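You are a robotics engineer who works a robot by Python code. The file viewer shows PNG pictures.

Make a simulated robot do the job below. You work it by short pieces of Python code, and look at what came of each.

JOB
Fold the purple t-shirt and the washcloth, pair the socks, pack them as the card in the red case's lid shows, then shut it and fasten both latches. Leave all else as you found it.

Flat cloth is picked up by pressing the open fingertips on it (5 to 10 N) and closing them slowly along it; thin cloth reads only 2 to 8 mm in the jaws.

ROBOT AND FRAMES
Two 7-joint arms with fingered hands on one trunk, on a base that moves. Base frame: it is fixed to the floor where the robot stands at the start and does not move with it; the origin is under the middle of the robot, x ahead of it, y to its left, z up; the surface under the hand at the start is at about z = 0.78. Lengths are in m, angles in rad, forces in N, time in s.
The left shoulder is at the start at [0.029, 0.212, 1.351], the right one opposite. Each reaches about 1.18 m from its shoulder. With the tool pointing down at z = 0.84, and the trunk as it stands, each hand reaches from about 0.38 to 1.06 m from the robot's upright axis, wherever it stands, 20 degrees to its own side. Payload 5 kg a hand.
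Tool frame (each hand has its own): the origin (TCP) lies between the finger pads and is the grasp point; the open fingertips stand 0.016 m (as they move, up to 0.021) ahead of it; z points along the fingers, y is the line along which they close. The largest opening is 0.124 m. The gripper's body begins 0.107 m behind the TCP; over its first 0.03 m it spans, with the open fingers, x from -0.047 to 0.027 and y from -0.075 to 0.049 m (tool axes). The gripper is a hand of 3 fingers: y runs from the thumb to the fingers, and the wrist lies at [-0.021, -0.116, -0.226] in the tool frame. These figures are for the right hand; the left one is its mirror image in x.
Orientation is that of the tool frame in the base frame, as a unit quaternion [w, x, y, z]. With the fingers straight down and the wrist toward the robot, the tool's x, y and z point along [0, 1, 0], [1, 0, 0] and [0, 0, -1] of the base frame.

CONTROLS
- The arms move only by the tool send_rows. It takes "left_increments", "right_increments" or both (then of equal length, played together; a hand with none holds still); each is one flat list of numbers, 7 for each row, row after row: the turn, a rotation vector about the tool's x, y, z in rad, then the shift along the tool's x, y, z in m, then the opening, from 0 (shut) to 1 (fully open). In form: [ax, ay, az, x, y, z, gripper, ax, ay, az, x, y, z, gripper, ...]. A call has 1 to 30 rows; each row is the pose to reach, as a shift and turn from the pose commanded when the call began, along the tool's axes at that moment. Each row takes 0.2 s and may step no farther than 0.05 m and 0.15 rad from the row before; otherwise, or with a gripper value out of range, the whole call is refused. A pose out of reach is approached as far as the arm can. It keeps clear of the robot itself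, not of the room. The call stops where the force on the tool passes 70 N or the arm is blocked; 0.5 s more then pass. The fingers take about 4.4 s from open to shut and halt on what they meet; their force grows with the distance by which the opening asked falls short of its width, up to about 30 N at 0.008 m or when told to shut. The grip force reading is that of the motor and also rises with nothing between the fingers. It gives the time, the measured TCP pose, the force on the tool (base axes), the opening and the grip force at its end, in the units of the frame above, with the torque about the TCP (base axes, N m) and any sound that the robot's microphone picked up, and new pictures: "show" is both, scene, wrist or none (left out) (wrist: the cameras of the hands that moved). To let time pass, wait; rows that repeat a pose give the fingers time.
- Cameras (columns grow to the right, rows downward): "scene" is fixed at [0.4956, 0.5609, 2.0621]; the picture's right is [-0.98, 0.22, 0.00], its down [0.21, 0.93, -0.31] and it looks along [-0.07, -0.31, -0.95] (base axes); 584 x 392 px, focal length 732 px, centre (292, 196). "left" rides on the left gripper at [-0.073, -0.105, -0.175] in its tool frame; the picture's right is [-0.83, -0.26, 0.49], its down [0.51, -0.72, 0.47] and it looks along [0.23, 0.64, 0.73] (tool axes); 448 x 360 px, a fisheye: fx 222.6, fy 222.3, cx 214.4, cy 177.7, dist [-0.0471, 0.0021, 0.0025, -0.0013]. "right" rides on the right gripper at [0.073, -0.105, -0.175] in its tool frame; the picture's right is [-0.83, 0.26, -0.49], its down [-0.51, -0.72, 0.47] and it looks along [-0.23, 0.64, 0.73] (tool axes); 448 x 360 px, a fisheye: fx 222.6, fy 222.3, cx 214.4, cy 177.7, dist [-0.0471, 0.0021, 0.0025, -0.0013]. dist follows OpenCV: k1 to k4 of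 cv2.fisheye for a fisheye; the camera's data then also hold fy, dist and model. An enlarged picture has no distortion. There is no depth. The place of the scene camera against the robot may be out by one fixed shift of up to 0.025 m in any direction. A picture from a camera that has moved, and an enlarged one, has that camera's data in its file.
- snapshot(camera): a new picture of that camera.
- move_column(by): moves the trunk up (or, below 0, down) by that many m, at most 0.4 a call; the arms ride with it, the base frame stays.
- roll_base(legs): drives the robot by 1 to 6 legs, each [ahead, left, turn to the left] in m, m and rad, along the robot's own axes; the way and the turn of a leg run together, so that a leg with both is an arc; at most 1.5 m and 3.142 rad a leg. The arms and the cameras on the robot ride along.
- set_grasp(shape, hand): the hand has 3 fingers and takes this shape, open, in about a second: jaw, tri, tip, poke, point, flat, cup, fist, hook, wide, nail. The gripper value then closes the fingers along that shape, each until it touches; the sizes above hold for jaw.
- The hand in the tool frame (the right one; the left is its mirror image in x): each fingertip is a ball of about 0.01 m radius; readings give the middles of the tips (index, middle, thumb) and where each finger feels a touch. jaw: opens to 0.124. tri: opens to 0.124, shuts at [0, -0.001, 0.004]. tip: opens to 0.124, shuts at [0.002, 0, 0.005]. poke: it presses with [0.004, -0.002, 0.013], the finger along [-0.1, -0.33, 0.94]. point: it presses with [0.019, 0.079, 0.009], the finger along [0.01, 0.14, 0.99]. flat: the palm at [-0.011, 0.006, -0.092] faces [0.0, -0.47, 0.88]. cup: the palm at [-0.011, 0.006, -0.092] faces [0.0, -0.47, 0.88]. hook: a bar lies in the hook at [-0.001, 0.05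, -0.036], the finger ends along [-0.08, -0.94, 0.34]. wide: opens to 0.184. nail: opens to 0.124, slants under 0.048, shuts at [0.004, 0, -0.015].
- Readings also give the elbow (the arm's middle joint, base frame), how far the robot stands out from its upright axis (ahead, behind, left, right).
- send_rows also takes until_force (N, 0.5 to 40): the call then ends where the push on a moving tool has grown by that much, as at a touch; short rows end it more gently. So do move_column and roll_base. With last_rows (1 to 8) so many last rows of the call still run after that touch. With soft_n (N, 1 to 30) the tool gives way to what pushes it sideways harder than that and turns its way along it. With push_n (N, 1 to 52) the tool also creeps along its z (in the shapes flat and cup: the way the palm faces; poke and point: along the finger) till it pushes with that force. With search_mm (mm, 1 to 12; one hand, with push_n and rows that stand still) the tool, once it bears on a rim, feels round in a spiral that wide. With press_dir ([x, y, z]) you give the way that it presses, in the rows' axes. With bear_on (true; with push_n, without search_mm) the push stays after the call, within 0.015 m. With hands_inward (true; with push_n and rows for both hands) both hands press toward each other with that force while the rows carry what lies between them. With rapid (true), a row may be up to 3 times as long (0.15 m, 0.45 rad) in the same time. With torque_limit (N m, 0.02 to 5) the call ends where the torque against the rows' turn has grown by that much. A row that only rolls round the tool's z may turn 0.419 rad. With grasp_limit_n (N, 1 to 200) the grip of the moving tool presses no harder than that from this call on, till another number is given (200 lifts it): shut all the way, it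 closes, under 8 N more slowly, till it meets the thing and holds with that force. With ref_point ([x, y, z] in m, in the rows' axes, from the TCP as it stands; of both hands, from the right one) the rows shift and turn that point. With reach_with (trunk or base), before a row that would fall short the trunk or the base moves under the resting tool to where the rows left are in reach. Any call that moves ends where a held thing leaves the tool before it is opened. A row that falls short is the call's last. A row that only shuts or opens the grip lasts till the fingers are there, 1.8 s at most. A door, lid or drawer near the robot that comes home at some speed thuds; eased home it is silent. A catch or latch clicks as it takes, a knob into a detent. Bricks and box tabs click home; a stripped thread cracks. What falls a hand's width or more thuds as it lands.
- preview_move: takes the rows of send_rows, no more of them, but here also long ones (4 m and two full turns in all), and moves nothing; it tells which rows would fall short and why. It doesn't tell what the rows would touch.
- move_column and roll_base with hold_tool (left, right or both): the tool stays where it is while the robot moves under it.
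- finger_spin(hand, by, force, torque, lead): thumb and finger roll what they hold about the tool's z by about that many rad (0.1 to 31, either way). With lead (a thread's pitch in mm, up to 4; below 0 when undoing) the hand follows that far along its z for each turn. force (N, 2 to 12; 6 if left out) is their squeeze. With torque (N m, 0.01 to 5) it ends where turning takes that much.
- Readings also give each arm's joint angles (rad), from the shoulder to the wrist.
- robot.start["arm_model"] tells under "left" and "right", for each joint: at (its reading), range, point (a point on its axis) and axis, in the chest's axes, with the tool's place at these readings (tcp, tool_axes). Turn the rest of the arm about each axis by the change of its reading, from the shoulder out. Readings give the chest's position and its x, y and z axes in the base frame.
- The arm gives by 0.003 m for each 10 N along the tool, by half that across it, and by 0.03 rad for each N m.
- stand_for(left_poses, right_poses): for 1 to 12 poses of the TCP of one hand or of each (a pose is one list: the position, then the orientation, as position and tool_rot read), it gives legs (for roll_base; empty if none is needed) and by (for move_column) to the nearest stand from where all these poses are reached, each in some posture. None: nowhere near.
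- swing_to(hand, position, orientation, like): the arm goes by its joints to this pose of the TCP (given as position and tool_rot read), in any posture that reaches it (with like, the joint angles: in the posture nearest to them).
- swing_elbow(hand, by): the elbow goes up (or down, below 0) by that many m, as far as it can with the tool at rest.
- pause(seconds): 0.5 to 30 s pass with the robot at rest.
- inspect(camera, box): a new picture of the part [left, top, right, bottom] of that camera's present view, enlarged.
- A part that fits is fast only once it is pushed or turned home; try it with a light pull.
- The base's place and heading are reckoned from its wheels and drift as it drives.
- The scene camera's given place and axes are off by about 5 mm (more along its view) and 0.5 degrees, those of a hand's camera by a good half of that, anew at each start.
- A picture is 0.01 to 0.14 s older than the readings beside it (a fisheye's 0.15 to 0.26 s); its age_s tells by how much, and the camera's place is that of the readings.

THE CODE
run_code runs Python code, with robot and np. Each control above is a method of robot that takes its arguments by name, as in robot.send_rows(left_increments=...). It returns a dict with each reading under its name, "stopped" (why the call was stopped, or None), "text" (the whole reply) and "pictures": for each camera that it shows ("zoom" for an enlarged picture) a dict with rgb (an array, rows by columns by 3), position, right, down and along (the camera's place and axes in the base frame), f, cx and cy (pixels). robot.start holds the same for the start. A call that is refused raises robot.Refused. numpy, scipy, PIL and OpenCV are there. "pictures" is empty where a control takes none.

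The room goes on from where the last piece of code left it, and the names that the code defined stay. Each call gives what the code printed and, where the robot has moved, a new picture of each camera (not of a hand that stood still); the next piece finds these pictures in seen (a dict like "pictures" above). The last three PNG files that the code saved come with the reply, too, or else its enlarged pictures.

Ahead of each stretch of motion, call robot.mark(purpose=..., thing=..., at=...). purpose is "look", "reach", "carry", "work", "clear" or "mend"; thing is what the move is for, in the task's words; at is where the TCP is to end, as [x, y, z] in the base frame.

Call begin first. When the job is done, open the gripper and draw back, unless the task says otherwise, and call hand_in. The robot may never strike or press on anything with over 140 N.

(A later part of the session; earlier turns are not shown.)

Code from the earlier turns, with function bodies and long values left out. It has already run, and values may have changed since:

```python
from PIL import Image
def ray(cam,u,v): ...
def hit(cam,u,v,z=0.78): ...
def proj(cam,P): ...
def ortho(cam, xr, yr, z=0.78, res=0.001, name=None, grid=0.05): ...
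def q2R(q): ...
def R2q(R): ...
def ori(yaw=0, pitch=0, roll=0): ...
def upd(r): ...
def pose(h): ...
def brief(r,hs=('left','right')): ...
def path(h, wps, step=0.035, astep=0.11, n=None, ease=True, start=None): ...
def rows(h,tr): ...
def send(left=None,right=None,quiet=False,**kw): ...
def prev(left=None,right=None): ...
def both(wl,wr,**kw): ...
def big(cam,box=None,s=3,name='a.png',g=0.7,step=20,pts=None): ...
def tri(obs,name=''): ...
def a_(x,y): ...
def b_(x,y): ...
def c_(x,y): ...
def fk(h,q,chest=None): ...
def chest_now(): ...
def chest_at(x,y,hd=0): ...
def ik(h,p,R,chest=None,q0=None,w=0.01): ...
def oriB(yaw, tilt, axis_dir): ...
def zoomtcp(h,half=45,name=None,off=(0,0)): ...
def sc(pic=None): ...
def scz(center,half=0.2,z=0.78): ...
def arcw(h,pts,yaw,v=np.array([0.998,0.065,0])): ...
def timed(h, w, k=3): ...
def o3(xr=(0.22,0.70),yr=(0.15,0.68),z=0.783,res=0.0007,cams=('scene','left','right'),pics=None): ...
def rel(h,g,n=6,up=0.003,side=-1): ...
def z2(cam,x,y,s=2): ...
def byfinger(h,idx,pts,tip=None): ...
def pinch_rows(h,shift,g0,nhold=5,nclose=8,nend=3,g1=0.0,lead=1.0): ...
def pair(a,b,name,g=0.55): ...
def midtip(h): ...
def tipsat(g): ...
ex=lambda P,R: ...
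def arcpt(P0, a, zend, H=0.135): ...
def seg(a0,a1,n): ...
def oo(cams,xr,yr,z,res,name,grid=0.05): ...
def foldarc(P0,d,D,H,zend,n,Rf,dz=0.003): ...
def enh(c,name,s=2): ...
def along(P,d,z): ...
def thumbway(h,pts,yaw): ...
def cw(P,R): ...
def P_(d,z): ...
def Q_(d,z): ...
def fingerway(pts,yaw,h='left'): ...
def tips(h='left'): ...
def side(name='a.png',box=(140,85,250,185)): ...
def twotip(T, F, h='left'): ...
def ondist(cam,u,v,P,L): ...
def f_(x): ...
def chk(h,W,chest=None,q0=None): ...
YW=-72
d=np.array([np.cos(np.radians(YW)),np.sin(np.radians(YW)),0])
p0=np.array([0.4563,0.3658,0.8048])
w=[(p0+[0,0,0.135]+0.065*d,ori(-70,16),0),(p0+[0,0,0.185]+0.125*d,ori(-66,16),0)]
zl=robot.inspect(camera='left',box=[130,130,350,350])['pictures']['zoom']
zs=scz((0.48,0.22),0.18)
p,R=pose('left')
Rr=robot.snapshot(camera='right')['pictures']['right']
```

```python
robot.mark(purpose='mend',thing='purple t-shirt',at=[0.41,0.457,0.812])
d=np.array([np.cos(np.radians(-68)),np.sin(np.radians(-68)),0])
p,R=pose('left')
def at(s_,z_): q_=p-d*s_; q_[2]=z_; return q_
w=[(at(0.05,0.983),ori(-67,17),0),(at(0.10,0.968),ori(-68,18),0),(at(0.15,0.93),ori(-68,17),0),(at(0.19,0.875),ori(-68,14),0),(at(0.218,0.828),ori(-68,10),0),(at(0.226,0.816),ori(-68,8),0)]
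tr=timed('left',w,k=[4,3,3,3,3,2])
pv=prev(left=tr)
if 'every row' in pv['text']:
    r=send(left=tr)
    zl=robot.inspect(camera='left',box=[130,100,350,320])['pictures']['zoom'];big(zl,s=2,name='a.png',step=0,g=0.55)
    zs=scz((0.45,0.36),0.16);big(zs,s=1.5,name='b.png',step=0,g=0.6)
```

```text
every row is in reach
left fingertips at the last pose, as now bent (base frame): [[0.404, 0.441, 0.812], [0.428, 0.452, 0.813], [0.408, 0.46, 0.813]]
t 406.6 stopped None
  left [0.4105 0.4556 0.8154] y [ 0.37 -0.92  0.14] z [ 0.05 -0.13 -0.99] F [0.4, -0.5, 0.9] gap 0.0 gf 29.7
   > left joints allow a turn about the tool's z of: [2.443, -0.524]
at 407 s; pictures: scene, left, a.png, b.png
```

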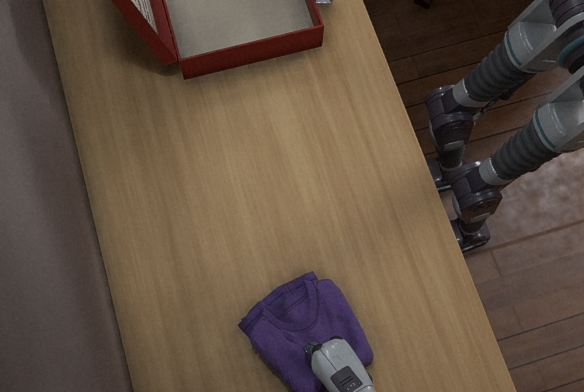

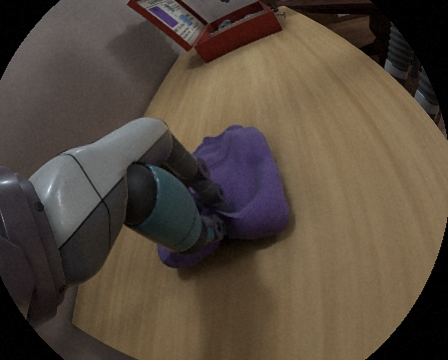

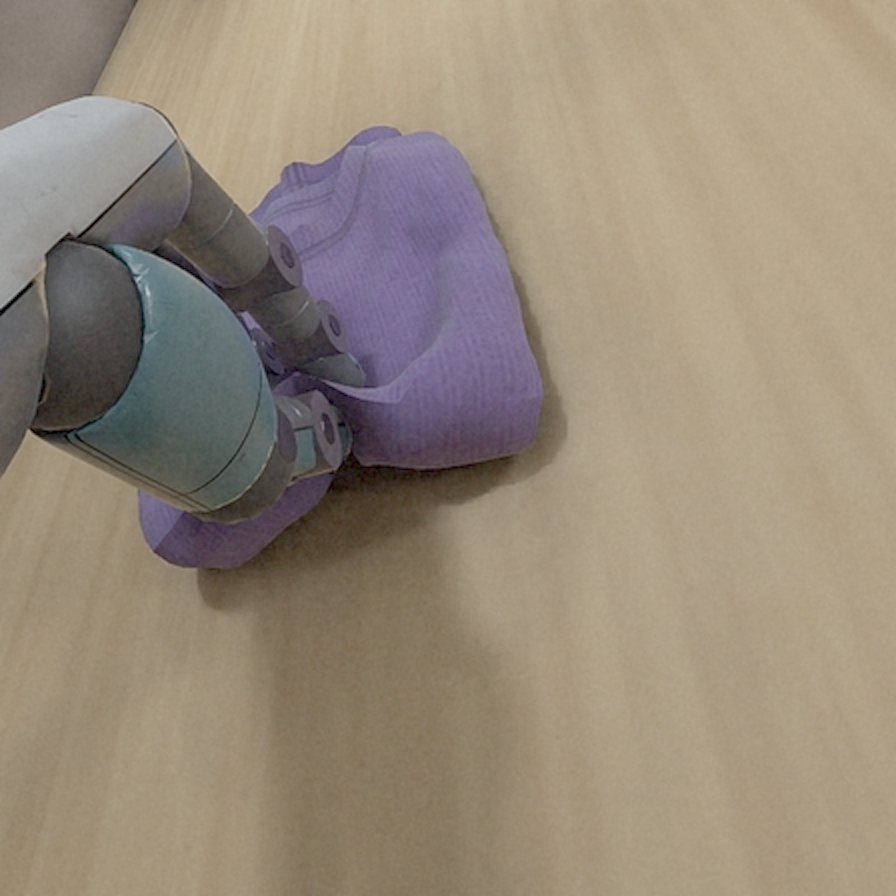

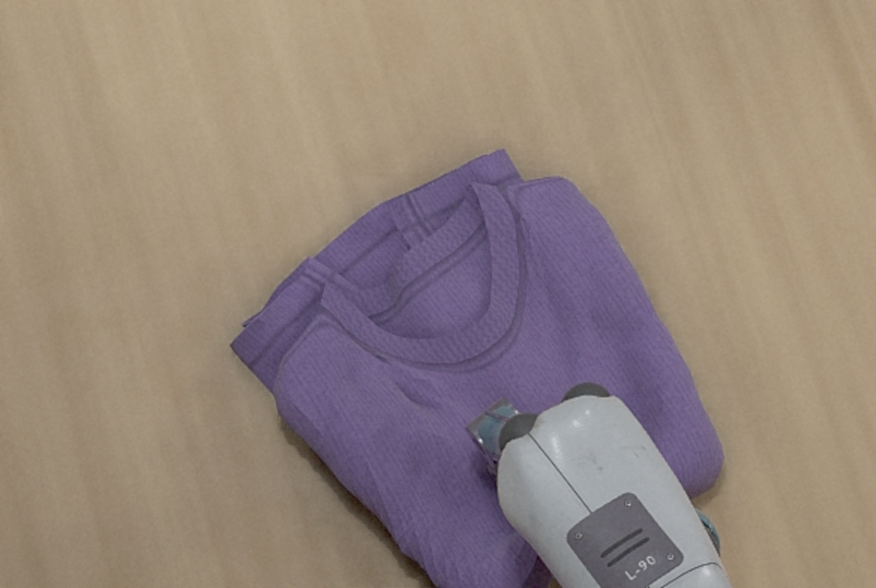

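```python
robot.mark(purpose='mend',thing='purple t-shirt',at=[0.43,0.41,0.83])
T=tips()[2]; print(tips())
T1=T-0.006*d+[0,0,-0.004]
w=thumbway('left',[(T-0.003*d+[0,0,-0.002],4,0.12),(T1,2,0.28),(T1+[0,0,0.012],6,0.42),(T1+0.012*d+[0,0,0.028],2,0.72)],-68)
r=send(left=timed('left',w,k=[4,5,4,7]),grasp_limit_n=20)
print(tips())
zl=robot.inspect(camera='left',box=[130,100,350,320])['pictures']['zoom'];big(zl,s=2,name='a.png',step=0,g=0.55)
zs=scz((0.45,0.38),0.16)
oo([zs,zl],(0.29,0.59),(0.23,0.53),0.797,0.0006,'b.png',grid=0.02)
```

```text
[[0.4044 0.4426 0.8127]
 [0.4274 0.4526 0.813 ]
 [0.4075 0.4603 0.8128]]
t 412.7 stopped None
  left [0.4301 0.4034 0.8418] y [ 0.38 -0.93  0.04] z [ 0.01 -0.03 -1.  ] F [0.0, -0.1, -0.2] gap 0.0881 gf 0.0
   > left joints allow a turn about the tool's z of: [2.618, -0.349]
[[0.4429 0.3501 0.839 ]
 [0.4654 0.359  0.8388]
 [0.4098 0.4545 0.8357]]
at 413 s; pictures: scene, left, a.png, b.png
```

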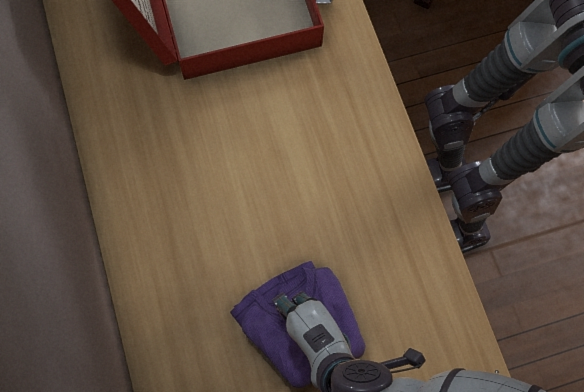

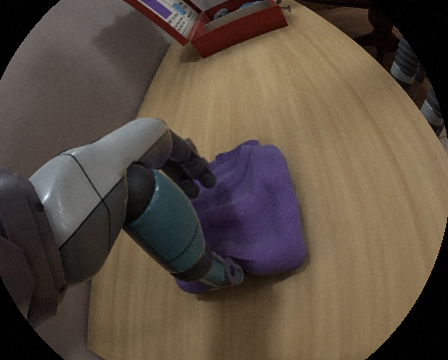

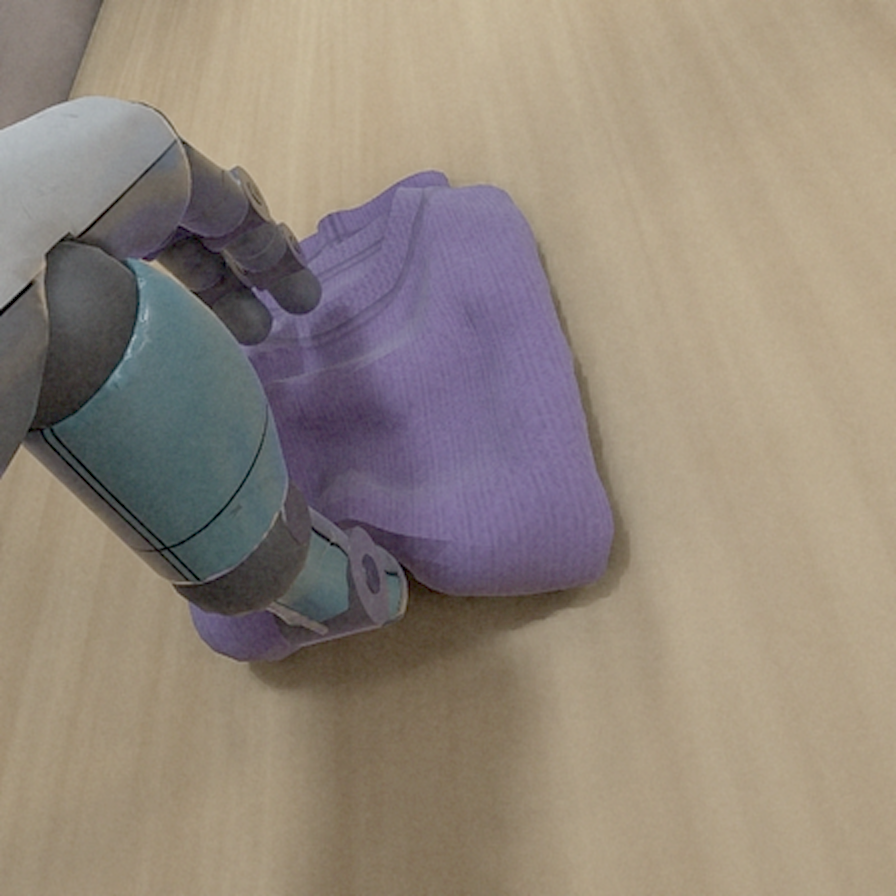

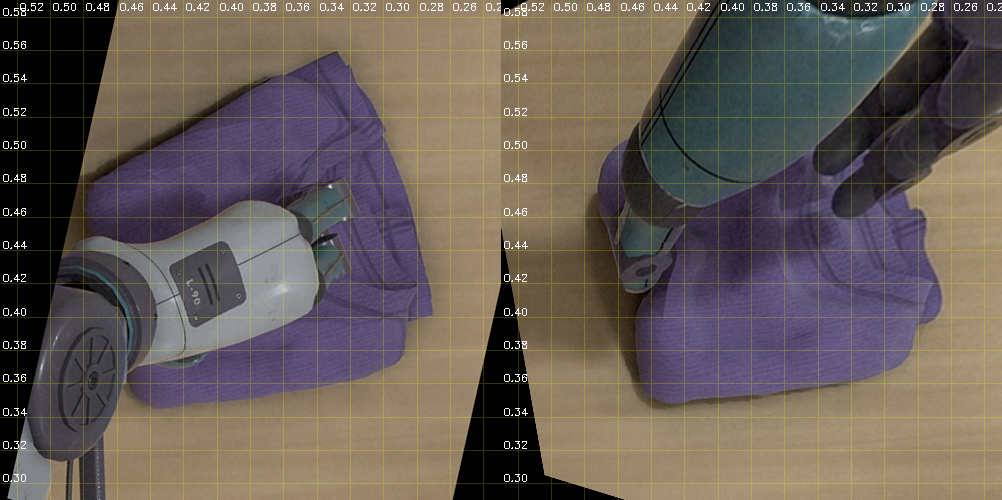

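```python
robot.mark(purpose='mend',thing='purple t-shirt',at=[0.49,0.15,0.808])
P1=np.array([0.441,0.386,0.815])
Wd=[ex(P1,ori(-68,1)),ex((0.452,0.33,0.808),ori(-55,1)),ex((0.47,0.24,0.808),ori(-28,1)),ex((0.49,0.15,0.808),ori(4,1))]
pv=robot.preview_move(left_increments=rows('left',Wd)); print(pv['text'])
if 'every row' in pv['text']:
    r=send(left=path('left',[(P1+[0,0,0.015],ori(-68,1),0.72),(P1+[0,0,-0.008],ori(-68,1),0.72)],n=7,ease=False),until_force=3.5)
    p,R=pose('left')
    tr=[(p,R,0.72)]*2+path('left',[((0.452,0.33,p[2]),ori(-55,1),0.72),((0.47,0.24,p[2]),ori(-28,1),0.72),((0.49,0.15,p[2]),ori(4,1),0.72)],n=20)
    r=send(left=tr,push_n=5)
    zl=robot.inspect(camera='left',box=[130,100,350,320])['pictures']['zoom'];big(zl,s=2,name='a.png',step=0,g=0.55)
    zs=scz((0.49,0.15),0.16)
    oo([zs,zl],(0.34,0.64),(0.0,0.30),0.797,0.0006,'b.png',grid=0.02)
```

```text
every row is in reach
left fingertips at the last pose, as now bent (base frame): [[0.545, 0.146, 0.804], [0.543, 0.17, 0.804], [0.435, 0.147, 0.803]]
t 415.2 stopped None
  left [0.4413 0.3863 0.8077] y [ 0.38 -0.93  0.02] z [ 0.01 -0.02 -1.  ] F [0.2, 0.3, 0.7] gap 0.0884 gf 0.1
   > left joints allow a turn about the tool's z of: [2.618, -0.349]
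t 420.3 stopped None
  left [0.4904 0.1495 0.8014] y [1.   0.06 0.02] z [ 0.02  0.   -1.  ] F [-0.2, 1.6, 5.1] gap 0.077 gf 0.7
   > left joints allow a turn about the tool's z of: [4.363, -1.571]
at 420 s; pictures: scene, left, a.png, b.png
```

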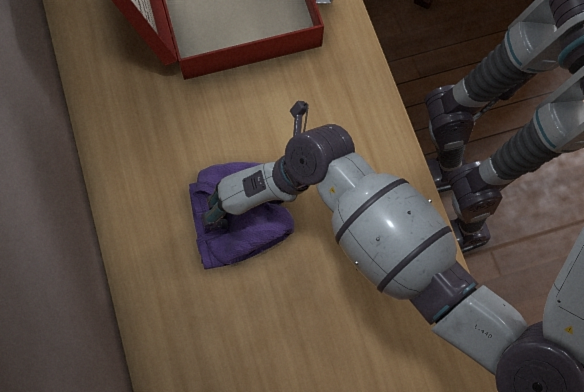

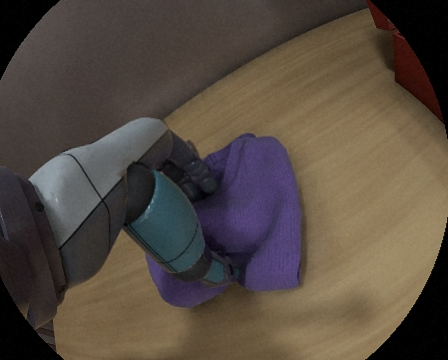

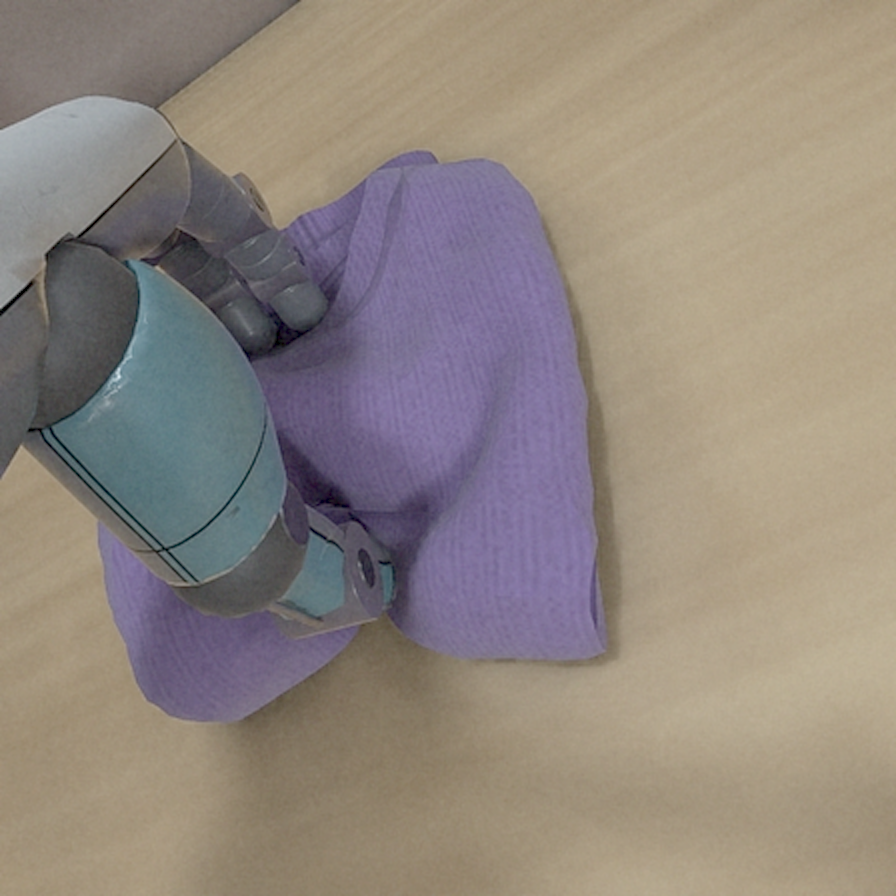

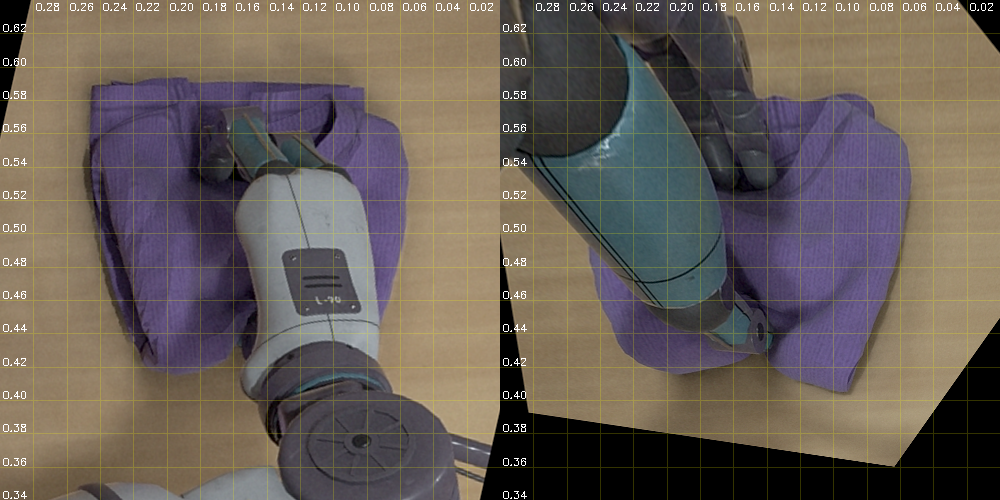

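```python
robot.mark(purpose='mend',thing='purple t-shirt',at=[0.44,0.16,0.806])
p,R=pose('left')
w=[(p+[0,0,0.035],ori(2,1),0.66),((0.465,0.157,0.862),ori(-42),0.62),((0.442,0.16,0.858),ori(-86),0.60)]
tr=timed('left',w,k=[3,7,7])
pv=prev(left=tr)
if 'every row' in pv['text']:
    r=send(left=tr)
    zl=robot.inspect(camera='left',box=[130,100,370,340])['pictures']['zoom'];big(zl,s=2,name='a.png',step=0,g=0.55)
    zs=scz((0.49,0.15),0.16)
    oo([zs,zl],(0.34,0.64),(0.0,0.30),0.80,0.0006,'b.png',grid=0.02)
    print(tips())
```

```text
every row is in reach
left fingertips at the last pose, as now bent (base frame): [[0.436, 0.114, 0.851], [0.461, 0.114, 0.852], [0.439, 0.211, 0.853]]
t 424.2 stopped None
  left [0.4411 0.1603 0.855 ] y [ 0.07 -1.   -0.  ] z [-0.  0. -1.] F [0.4, -0.2, -0.2] gap 0.0747 gf 0.1
   > left joints allow a turn about the tool's z of: [2.967, -2.269]
[[0.436  0.1123 0.8496]
 [0.4601 0.1143 0.8511]
 [0.4367 0.2095 0.8527]]
at 424 s; pictures: scene, left, a.png, b.png
```

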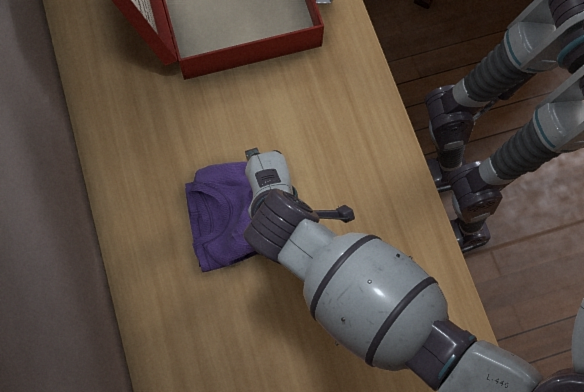

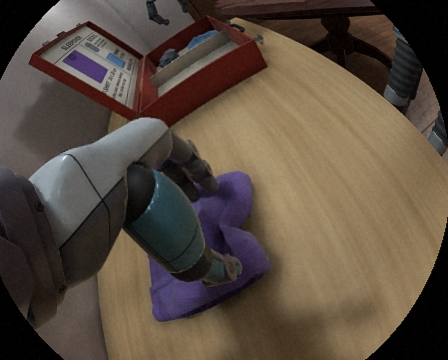

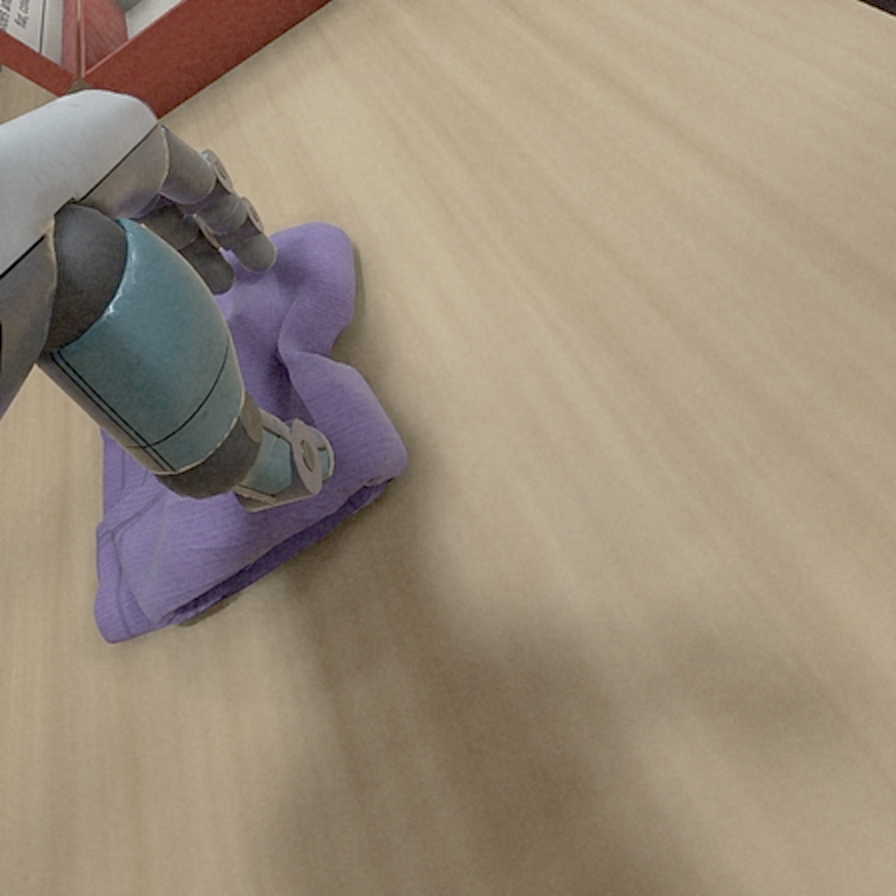

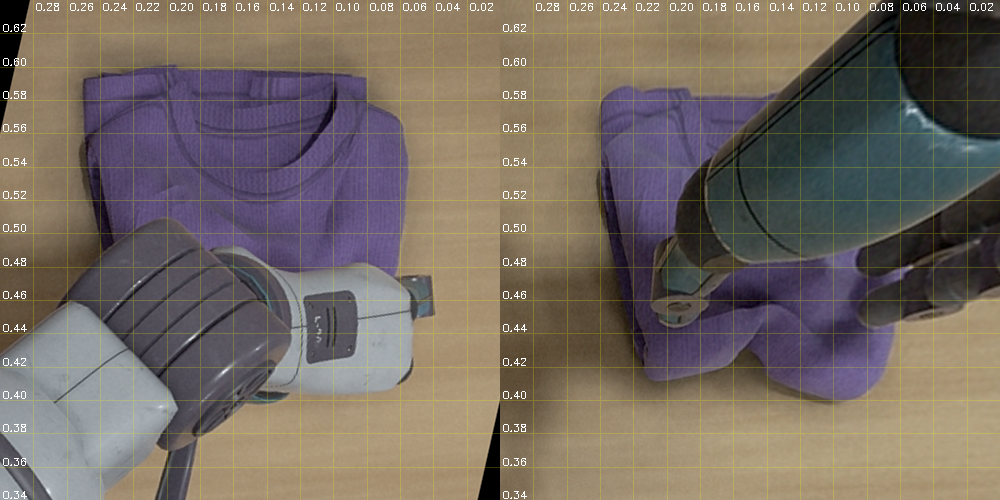

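```python
robot.mark(purpose='work',thing='purple t-shirt',at=[0.432,0.155,0.803])
P1=np.array([0.431,0.150,0.806])
r=send(left=path('left',[(P1+[0,0.002,0.025],ori(-92,1),0.60),(P1,ori(-92,1),0.60)],n=7))
p,R=pose('left')
tr=[(p,R,0.60)]*4+[(p+np.array([0,0.005,0])*i/9,R,0.60+0.28*i/9) for i in range(1,10)]+[(p+[0,0.005,0],R,0.88)]
r=send(left=tr,push_n=5)
print(tips())
zl=robot.inspect(camera='left',box=[110,100,350,340])['pictures']['zoom'];big(zl,s=2,name='a.png',step=0,g=0.55)
zs=scz((0.49,0.15),0.16)
oo([zs,zl],(0.34,0.64),(0.0,0.30),0.80,0.0006,'b.png',grid=0.02)
```

```text
t 426.1 stopped None
  left [0.4313 0.1495 0.8081] y [-0.03 -1.    0.01] z [-0.   -0.01 -1.  ] F [0.4, 0.2, 4.5] gap 0.0762 gf 0.1
   > left joints allow a turn about the tool's z of: [2.793, -2.443]
t 430.0 stopped None
  left [0.4314 0.1538 0.8048] y [-0.03 -1.    0.02] z [-0.   -0.02 -1.  ] F [0.4, -1.1, 4.3] gap 0.1092 gf 8.9
   > left joints allow a turn about the tool's z of: [2.793, -2.618]
[[0.422  0.0943 0.8004]
 [0.4458 0.0871 0.8015]
 [0.4333 0.2105 0.7987]]
at 431 s; pictures: scene, left, a.png, b.png
```

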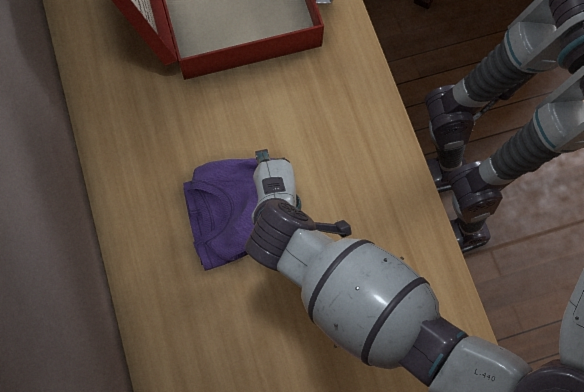

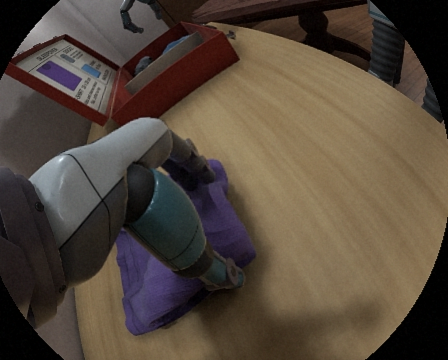

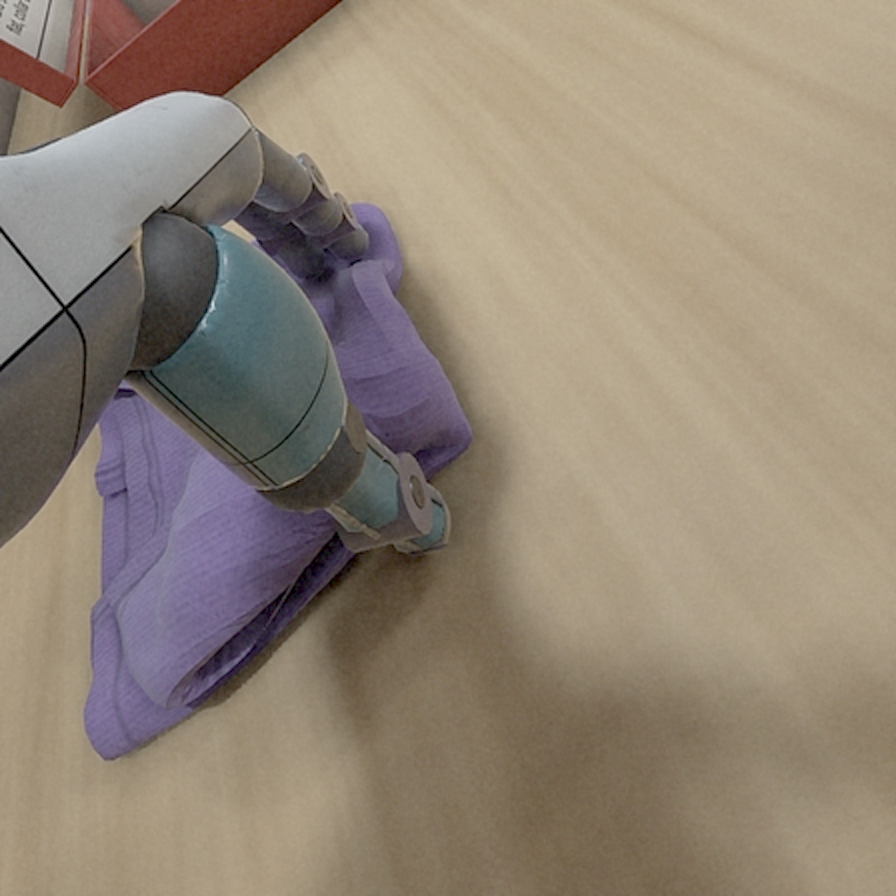

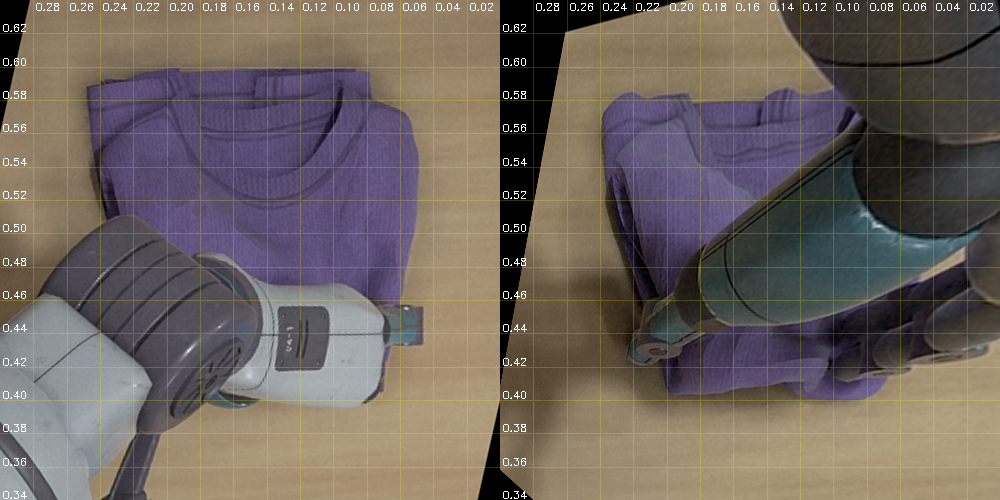

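```python
robot.mark(purpose='clear',thing='purple t-shirt',at=[0.40,0.25,0.90])
p,R=pose('left')
w=[(p+[0,0.004,0.02],R,0.90),(p+[-0.002,0.012,0.06],ori(-88,0),0.85),((0.385,0.255,0.90),ori(-45,0),0.45)]
tr=timed('left',w,k=[3,3,8])
pv=prev(left=tr)
if 'every row' in pv['text']:
    r=send(left=tr)
    zl=robot.inspect(camera='left',box=[190,100,370,280])['pictures']['zoom'];big(zl,s=2,name='a.png',step=0,g=0.55)
    zs=scz((0.49,0.15),0.14);big(zs,s=1.5,name='c.png',step=0,g=0.55)
    oo([zs,zl],(0.34,0.64),(0.0,0.30),0.80,0.0006,'b.png',grid=0.02)
```

```text
every row is in reach
left fingertips at the last pose, as now bent (base frame): [[0.421, 0.207, 0.894], [0.442, 0.221, 0.895], [0.342, 0.298, 0.895]]
t 434.3 stopped None
  left [0.3854 0.2547 0.8986] y [ 0.71 -0.71 -0.01] z [ 0.    0.01 -1.  ] F [0.3, -0.1, -0.2] gap 0.0525 gf 0.1
   > left joints allow a turn about the tool's z of: [3.665, -2.269]
at 434 s; pictures: scene, left, a.png, c.png, b.png
```

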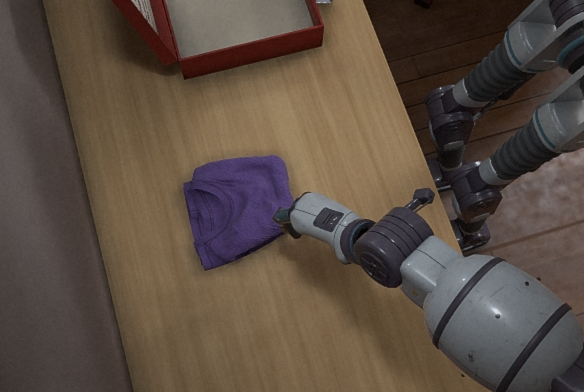

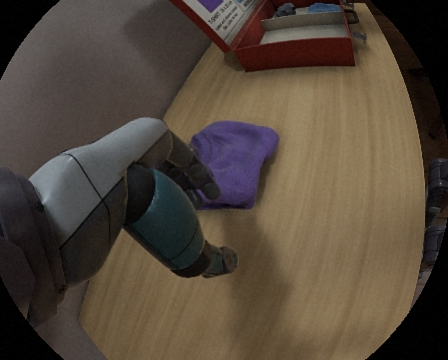

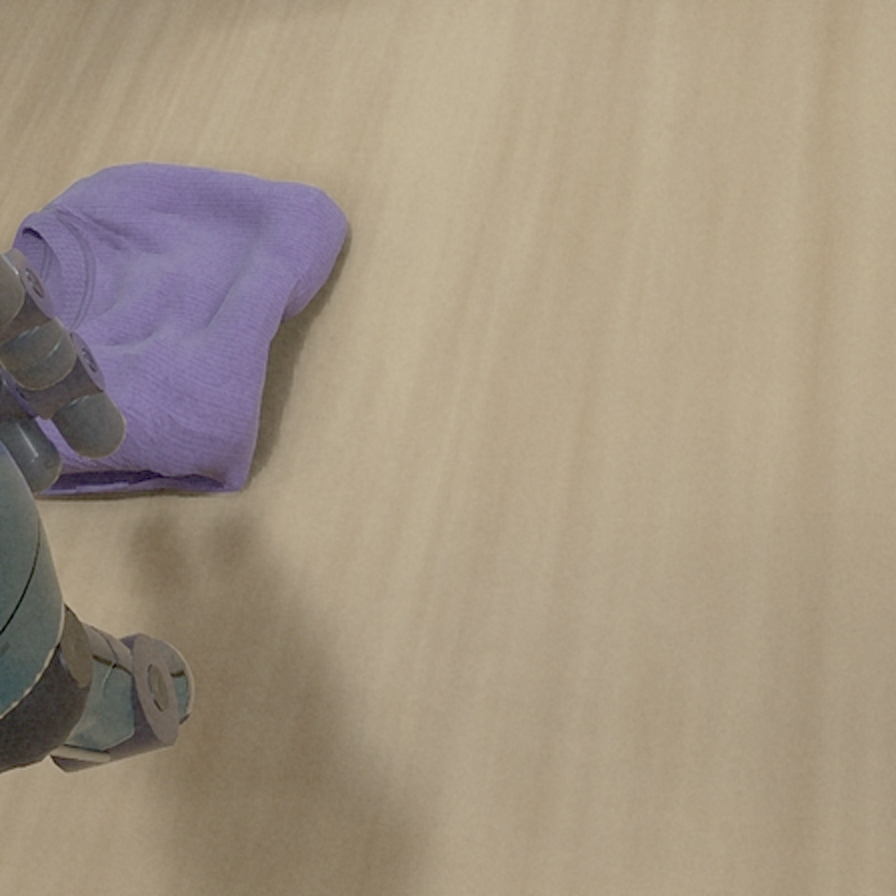

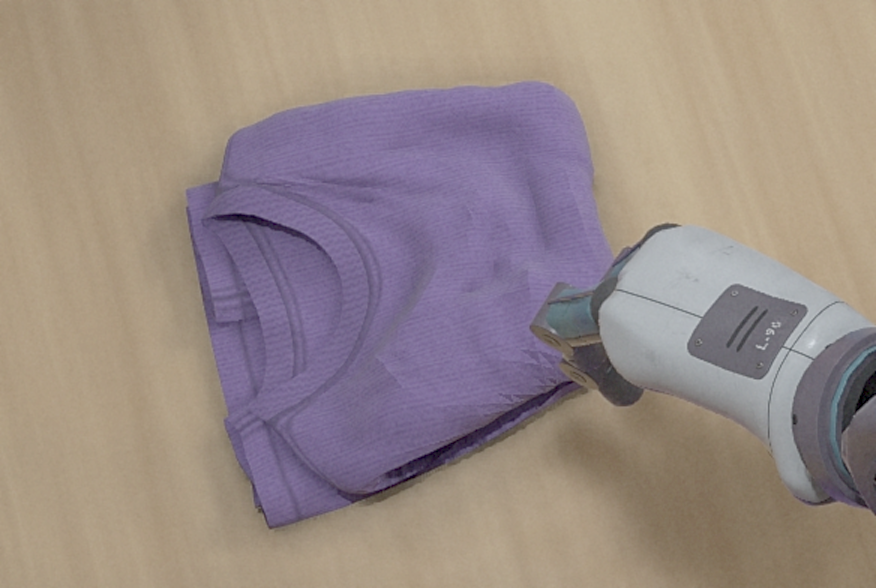

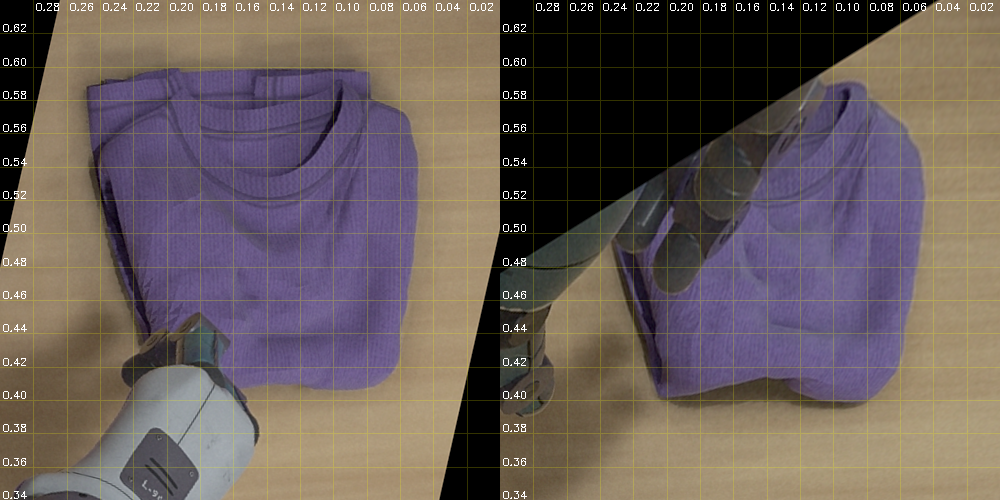

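```python
from scipy.optimize import brentq
def scoop(h,F,zt,yaw,roll,g,gc=None):
    # pose with mean fingertip at F and thumb tip at height zt, for actual opening g (commanded gc)
    t_,f_=tipsat(g)
    if h=='left': f_=f_*[-1,1,1]
    fn=lambda pt:(F[2]+ori(yaw,pt,roll).apply(t_-f_)[2])-zt
    pt=brentq(fn,-40,60); R=ori(yaw,pt,roll)
    return (np.array(F)-R.apply(f_),R,g if gc is None else gc)
FL=np.array([0.456,0.183,0.807]);FR=np.array([0.452,0.094,0.8045])
hl=scoop('left',FL,0.7965,-7,-10,0.42);hr=scoop('right',FR,0.794,17,10,0.42)
print(hl[0],hr[0])
up=np.array([0,0,0.04])
robot.mark(purpose='reach',thing='purple t-shirt',at=[0.42,0.135,0.803])
pl,Rl=pose('left')
wl=[(pl+[0.005,-0.005,-0.002],ori(-38,1,-1),0.44),((0.40,0.225,0.88),ori(-22,5,-6),0.43),(hl[0]+up,hl[1],0.42)]
wr=[((0.395,-0.33,0.945),ori(5,2,2),0.44),((0.405,-0.06,0.915),ori(12,6,7),0.43),(hr[0]+up,hr[1],0.42)]
k=[7,8,8]
tl=timed('left',wl,k);tr=timed('right',wr,k)
pv=prev(left=tl,right=tr)
el=scoop('left',FL,0.7965,-7,-10,0.11);er=scoop('right',FR,0.794,17,10,0.11)
pv2=prev(left=tl+[hl,el],right=tr+[hr,er])
```

```text
[0.4191 0.1833 0.8062] [0.4157 0.0873 0.8037]
every row is in reach
left fingertips at the last pose, as now bent (base frame): [[0.45, 0.172, 0.85], [0.456, 0.196, 0.846], [0.384, 0.186, 0.838]]
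right fingertips at the last pose, as now bent (base frame): [[0.448, 0.106, 0.847], [0.454, 0.083, 0.842], [0.378, 0.078, 0.833]]
every row is in reach
left fingertips at the last pose, as now bent (base frame): [[0.468, 0.171, 0.816], [0.473, 0.194, 0.813], [0.405, 0.182, 0.791]]
right fingertips at the last pose, as now bent (base frame): [[0.465, 0.11, 0.814], [0.471, 0.087, 0.809], [0.398, 0.085, 0.786]]
at 434 s; pictures: scene
```

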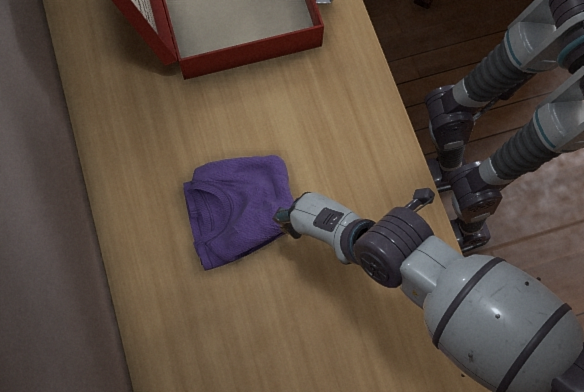

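```python
def duo(M,pitch,sep=0.10,hd=3,dy=12,roll=10,g=0.0):
    M=np.array(M); y_=np.array([-np.sin(np.radians(hd)),np.cos(np.radians(hd)),0])
    return (M+y_*sep/2+[0,0,0.00125],ori(hd-dy,pitch,-roll),g),(M-y_*sep/2-[0,0,0.00125],ori(hd+dy,pitch,roll),g)
Ms=[((0.47,0.14,0.90),17),((0.52,0.14,1.0),17),((0.50,0.05,1.065),17),((0.47,-0.10,1.07),17),((0.48,-0.263,1.065),17),((0.53,-0.263,0.99),17),((0.48,-0.263,0.968),17),((0.43,-0.263,0.93),17),((0.385,-0.263,0.87),14),((0.36,-0.263,0.82),8)]
D=[duo(M,pt) for M,pt in Ms]
pv=robot.preview_move(left_increments=rows('left',[hl,el]+[a for a,b in D]),right_increments=rows('right',[hr,er]+[b for a,b in D])); print(pv['text'])
chk('left',[hl,el]+[a for a,b in D]);chk('right',[hr,er]+[b for a,b in D]);
```

```text
every row is in reach
left fingertips at the last pose, as now bent (base frame): [[0.388, -0.225, 0.825], [0.395, -0.203, 0.821], [0.323, -0.209, 0.815]]
right fingertips at the last pose, as now bent (base frame): [[0.397, -0.295, 0.82], [0.402, -0.319, 0.816], [0.326, -0.322, 0.81]]
[0.419 0.183 0.806] q [ 0.51  1.   -0.98  2.19  0.04 -0.9   1.29] err 0.000 0.00 margin 0.32 j4 elbow [0.03 0.62 1.08] wrist [0.27 0.26 1.  ]
[0.438 0.181 0.806] q [ 0.38  0.95 -0.9   2.16 -0.29 -0.82  1.43] err 0.000 0.00 margin 0.35 j4 elbow [0.   0.61 1.06] wrist [0.25 0.25 0.97]
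[0.467 0.19  0.901] q [ 0.6   1.05 -0.91  2.26  0.11 -0.91  1.25] err 0.000 0.00 margin 0.25 j4 elbow [0.05 0.63 1.11] wrist [0.3  0.27 1.08]
[0.517 0.19  1.001] q [ 0.81  1.04 -0.87  2.28  0.38 -1.02  1.13] err 0.000 0.00 margin 0.23 j4 elbow [0.1  0.63 1.14] wrist [0.35 0.27 1.18]
[0.497 0.1   1.066] q [ 0.96  0.85 -0.91  2.37  0.39 -1.34  1.16] err 0.000 0.00 margin 0.14 j4 elbow [0.17 0.57 1.11] wrist [0.33 0.18 1.24]
[ 0.467 -0.05   1.071] q [ 1.04  0.49 -1.07  2.33  0.19 -1.63  1.22] err 0.000 0.00 margin 0.18 j4 elbow [0.26 0.43 1.06] wrist [0.3  0.03 1.25]
[ 0.477 -0.213  1.066] q [ 1.11  0.14 -1.2   2.06  0.07 -1.69  1.27] err 0.000 0.00 margin 0.31 j6 elbow [0.31 0.27 1.05] wrist [ 0.31 -0.13  1.24]
[ 0.527 -0.213  0.991] q [ 1.06  0.18 -1.23  1.91  0.03 -1.49  1.28] err 0.000 0.00 margin 0.52 j6 elbow [0.29 0.28 1.03] wrist [ 0.36 -0.13  1.17]
[ 0.477 -0.213  0.969] q [ 1.01  0.19 -1.28  1.99 -0.04 -1.54  1.32] err 0.000 0.00 margin 0.47 j6 elbow [0.27 0.29 1.01] wrist [ 0.31 -0.13  1.14]
[ 0.427 -0.213  0.931] q [ 0.94  0.2  -1.36  2.03 -0.14 -1.56  1.37] err 0.000 0.00 margin 0.45 j6 elbow [0.25 0.29 0.99] wrist [ 0.26 -0.13  1.11]
[ 0.382 -0.213  0.871] q [ 0.86  0.22 -1.42  2.02 -0.19 -1.53  1.42] err 0.000 0.00 margin 0.47 j6 elbow [0.22 0.3  0.97] wrist [ 0.23 -0.13  1.06]
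[ 0.357 -0.213  0.821] q [ 0.82  0.22 -1.43  1.97 -0.13 -1.49  1.42] err 0.000 0.00 margin 0.52 j6 elbow [0.2  0.3  0.95] wrist [ 0.22 -0.13  1.02]
[0.416 0.087 0.804] q [ 0.05 -0.1  -0.36  2.08 -0.02 -1.1   0.04] err 0.000 0.00 margin 0.30 j2 elbow [-0.12 -0.13  0.88] wrist [ 0.29 -0.01  1.  ]
[0.434 0.093 0.803] q [-0.01 -0.08 -0.36  2.05 -0.03 -0.82  0.05] err 0.000 0.00 margin 0.32 j2 elbow [-0.15 -0.14  0.88] wrist [ 0.27 -0.01  0.96]
[0.473 0.09  0.899] q [ 0.16 -0.17 -0.34  2.14 -0.07 -1.16  0.06] err 0.000 0.00 margin 0.24 j2 elbow [-0.07 -0.1   0.88] wrist [ 0.32 -0.01  1.07]
[0.523 0.09  0.999] q [ 0.37 -0.23 -0.31  2.16 -0.06 -1.39  0.05] err 0.000 0.00 margin 0.17 j2 elbow [ 0.03 -0.07  0.89] wrist [ 0.37 -0.01  1.17]
[0.503 0.    1.064] q [ 0.45 -0.16 -0.17  2.32  0.08 -1.62  0.01] err 0.000 0.00 margin 0.19 j4 elbow [ 0.07 -0.11  0.9 ] wrist [ 0.35 -0.1   1.24]
[ 0.473 -0.15   1.069] q [ 0.43 -0.01  0.16  2.41  0.41 -1.72 -0.09] err 0.000 0.00 margin 0.10 j4 elbow [ 0.06 -0.19  0.89] wrist [ 0.32 -0.25  1.24]
[ 0.483 -0.313  1.064] q [ 0.47  0.15  0.48  2.26  0.72 -1.74 -0.24] err 0.000 0.00 margin 0.26 j4 elbow [ 0.07 -0.28  0.9 ] wrist [ 0.33 -0.41  1.24]
[ 0.533 -0.313  0.989] q [ 0.44  0.11  0.44  2.09  0.67 -1.56 -0.36] err 0.000 0.00 margin 0.42 j4 elbow [ 0.06 -0.26  0.89] wrist [ 0.38 -0.41  1.16]
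[ 0.483 -0.313  0.967] q [ 0.33  0.09  0.49  2.17  0.71 -1.55 -0.39] err 0.000 0.00 margin 0.34 j4 elbow [ 0.01 -0.25  0.88] wrist [ 0.33 -0.41  1.14]
[ 0.433 -0.313  0.929] q [ 0.2   0.04  0.54  2.22  0.75 -1.5  -0.46] err 0.000 0.00 margin 0.29 j4 elbow [-0.06 -0.23  0.87] wrist [ 0.28 -0.41  1.1 ]
[ 0.388 -0.313  0.869] q [ 0.08  0.    0.55  2.21  0.77 -1.44 -0.54] err 0.000 0.00 margin 0.30 j4 elbow [-0.11 -0.21  0.87] wrist [ 0.24 -0.41  1.05]
[ 0.363 -0.313  0.819] q [ 0.03  0.    0.53  2.17  0.73 -1.44 -0.57] err 0.000 0.00 margin 0.35 j4 elbow [-0.13 -0.21  0.88] wrist [ 0.24 -0.41  1.02]
at 434 s; pictures: scene
```

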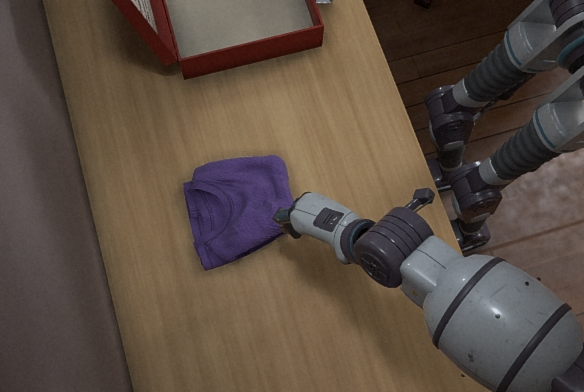

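```python
r=send(left=tl,right=tr)
zl=robot.inspect(camera='left',box=[130,100,350,320])['pictures']['zoom']
zr=robot.inspect(camera='right',box=[80,100,300,320])['pictures']['zoom']
Image.fromarray(np.hstack([big(zl,s=1.5,name='a.png',step=0,g=0.55),big(zr,s=1.5,name='a.png',step=0,g=0.55)])).save('a.png')
oo([zl,zr],(0.34,0.64),(0.0,0.30),0.795,0.0006,'b.png',grid=0.02)
print(tips('left'),tips('right'))
```

```text
t 439.5 stopped None
  left [0.4184 0.1839 0.8467] y [ 0.98 -0.09  0.17] z [ 0.15 -0.19 -0.97] F [0.2, -0.2, 0.0] gap 0.0536 gf 0.0
  right [0.414  0.0875 0.8433] y [0.95 0.26 0.17] z [ 0.12  0.21 -0.97] F [0.6, 0.0, -0.1] gap 0.0536 gf 0.1
   > left joints allow a turn about the tool's z of: [1.047, -1.745]
   > right joints allow a turn about the tool's z of: [0.524, -5.236]
[[0.4534 0.1726 0.8486]
 [0.4563 0.1943 0.845 ]
 [0.3817 0.1863 0.8359]] [[0.4468 0.1055 0.8461]
 [0.4536 0.0821 0.8423]
 [0.3778 0.0784 0.8326]]
at 439 s; pictures: scene, right, left, a.png, b.png
```

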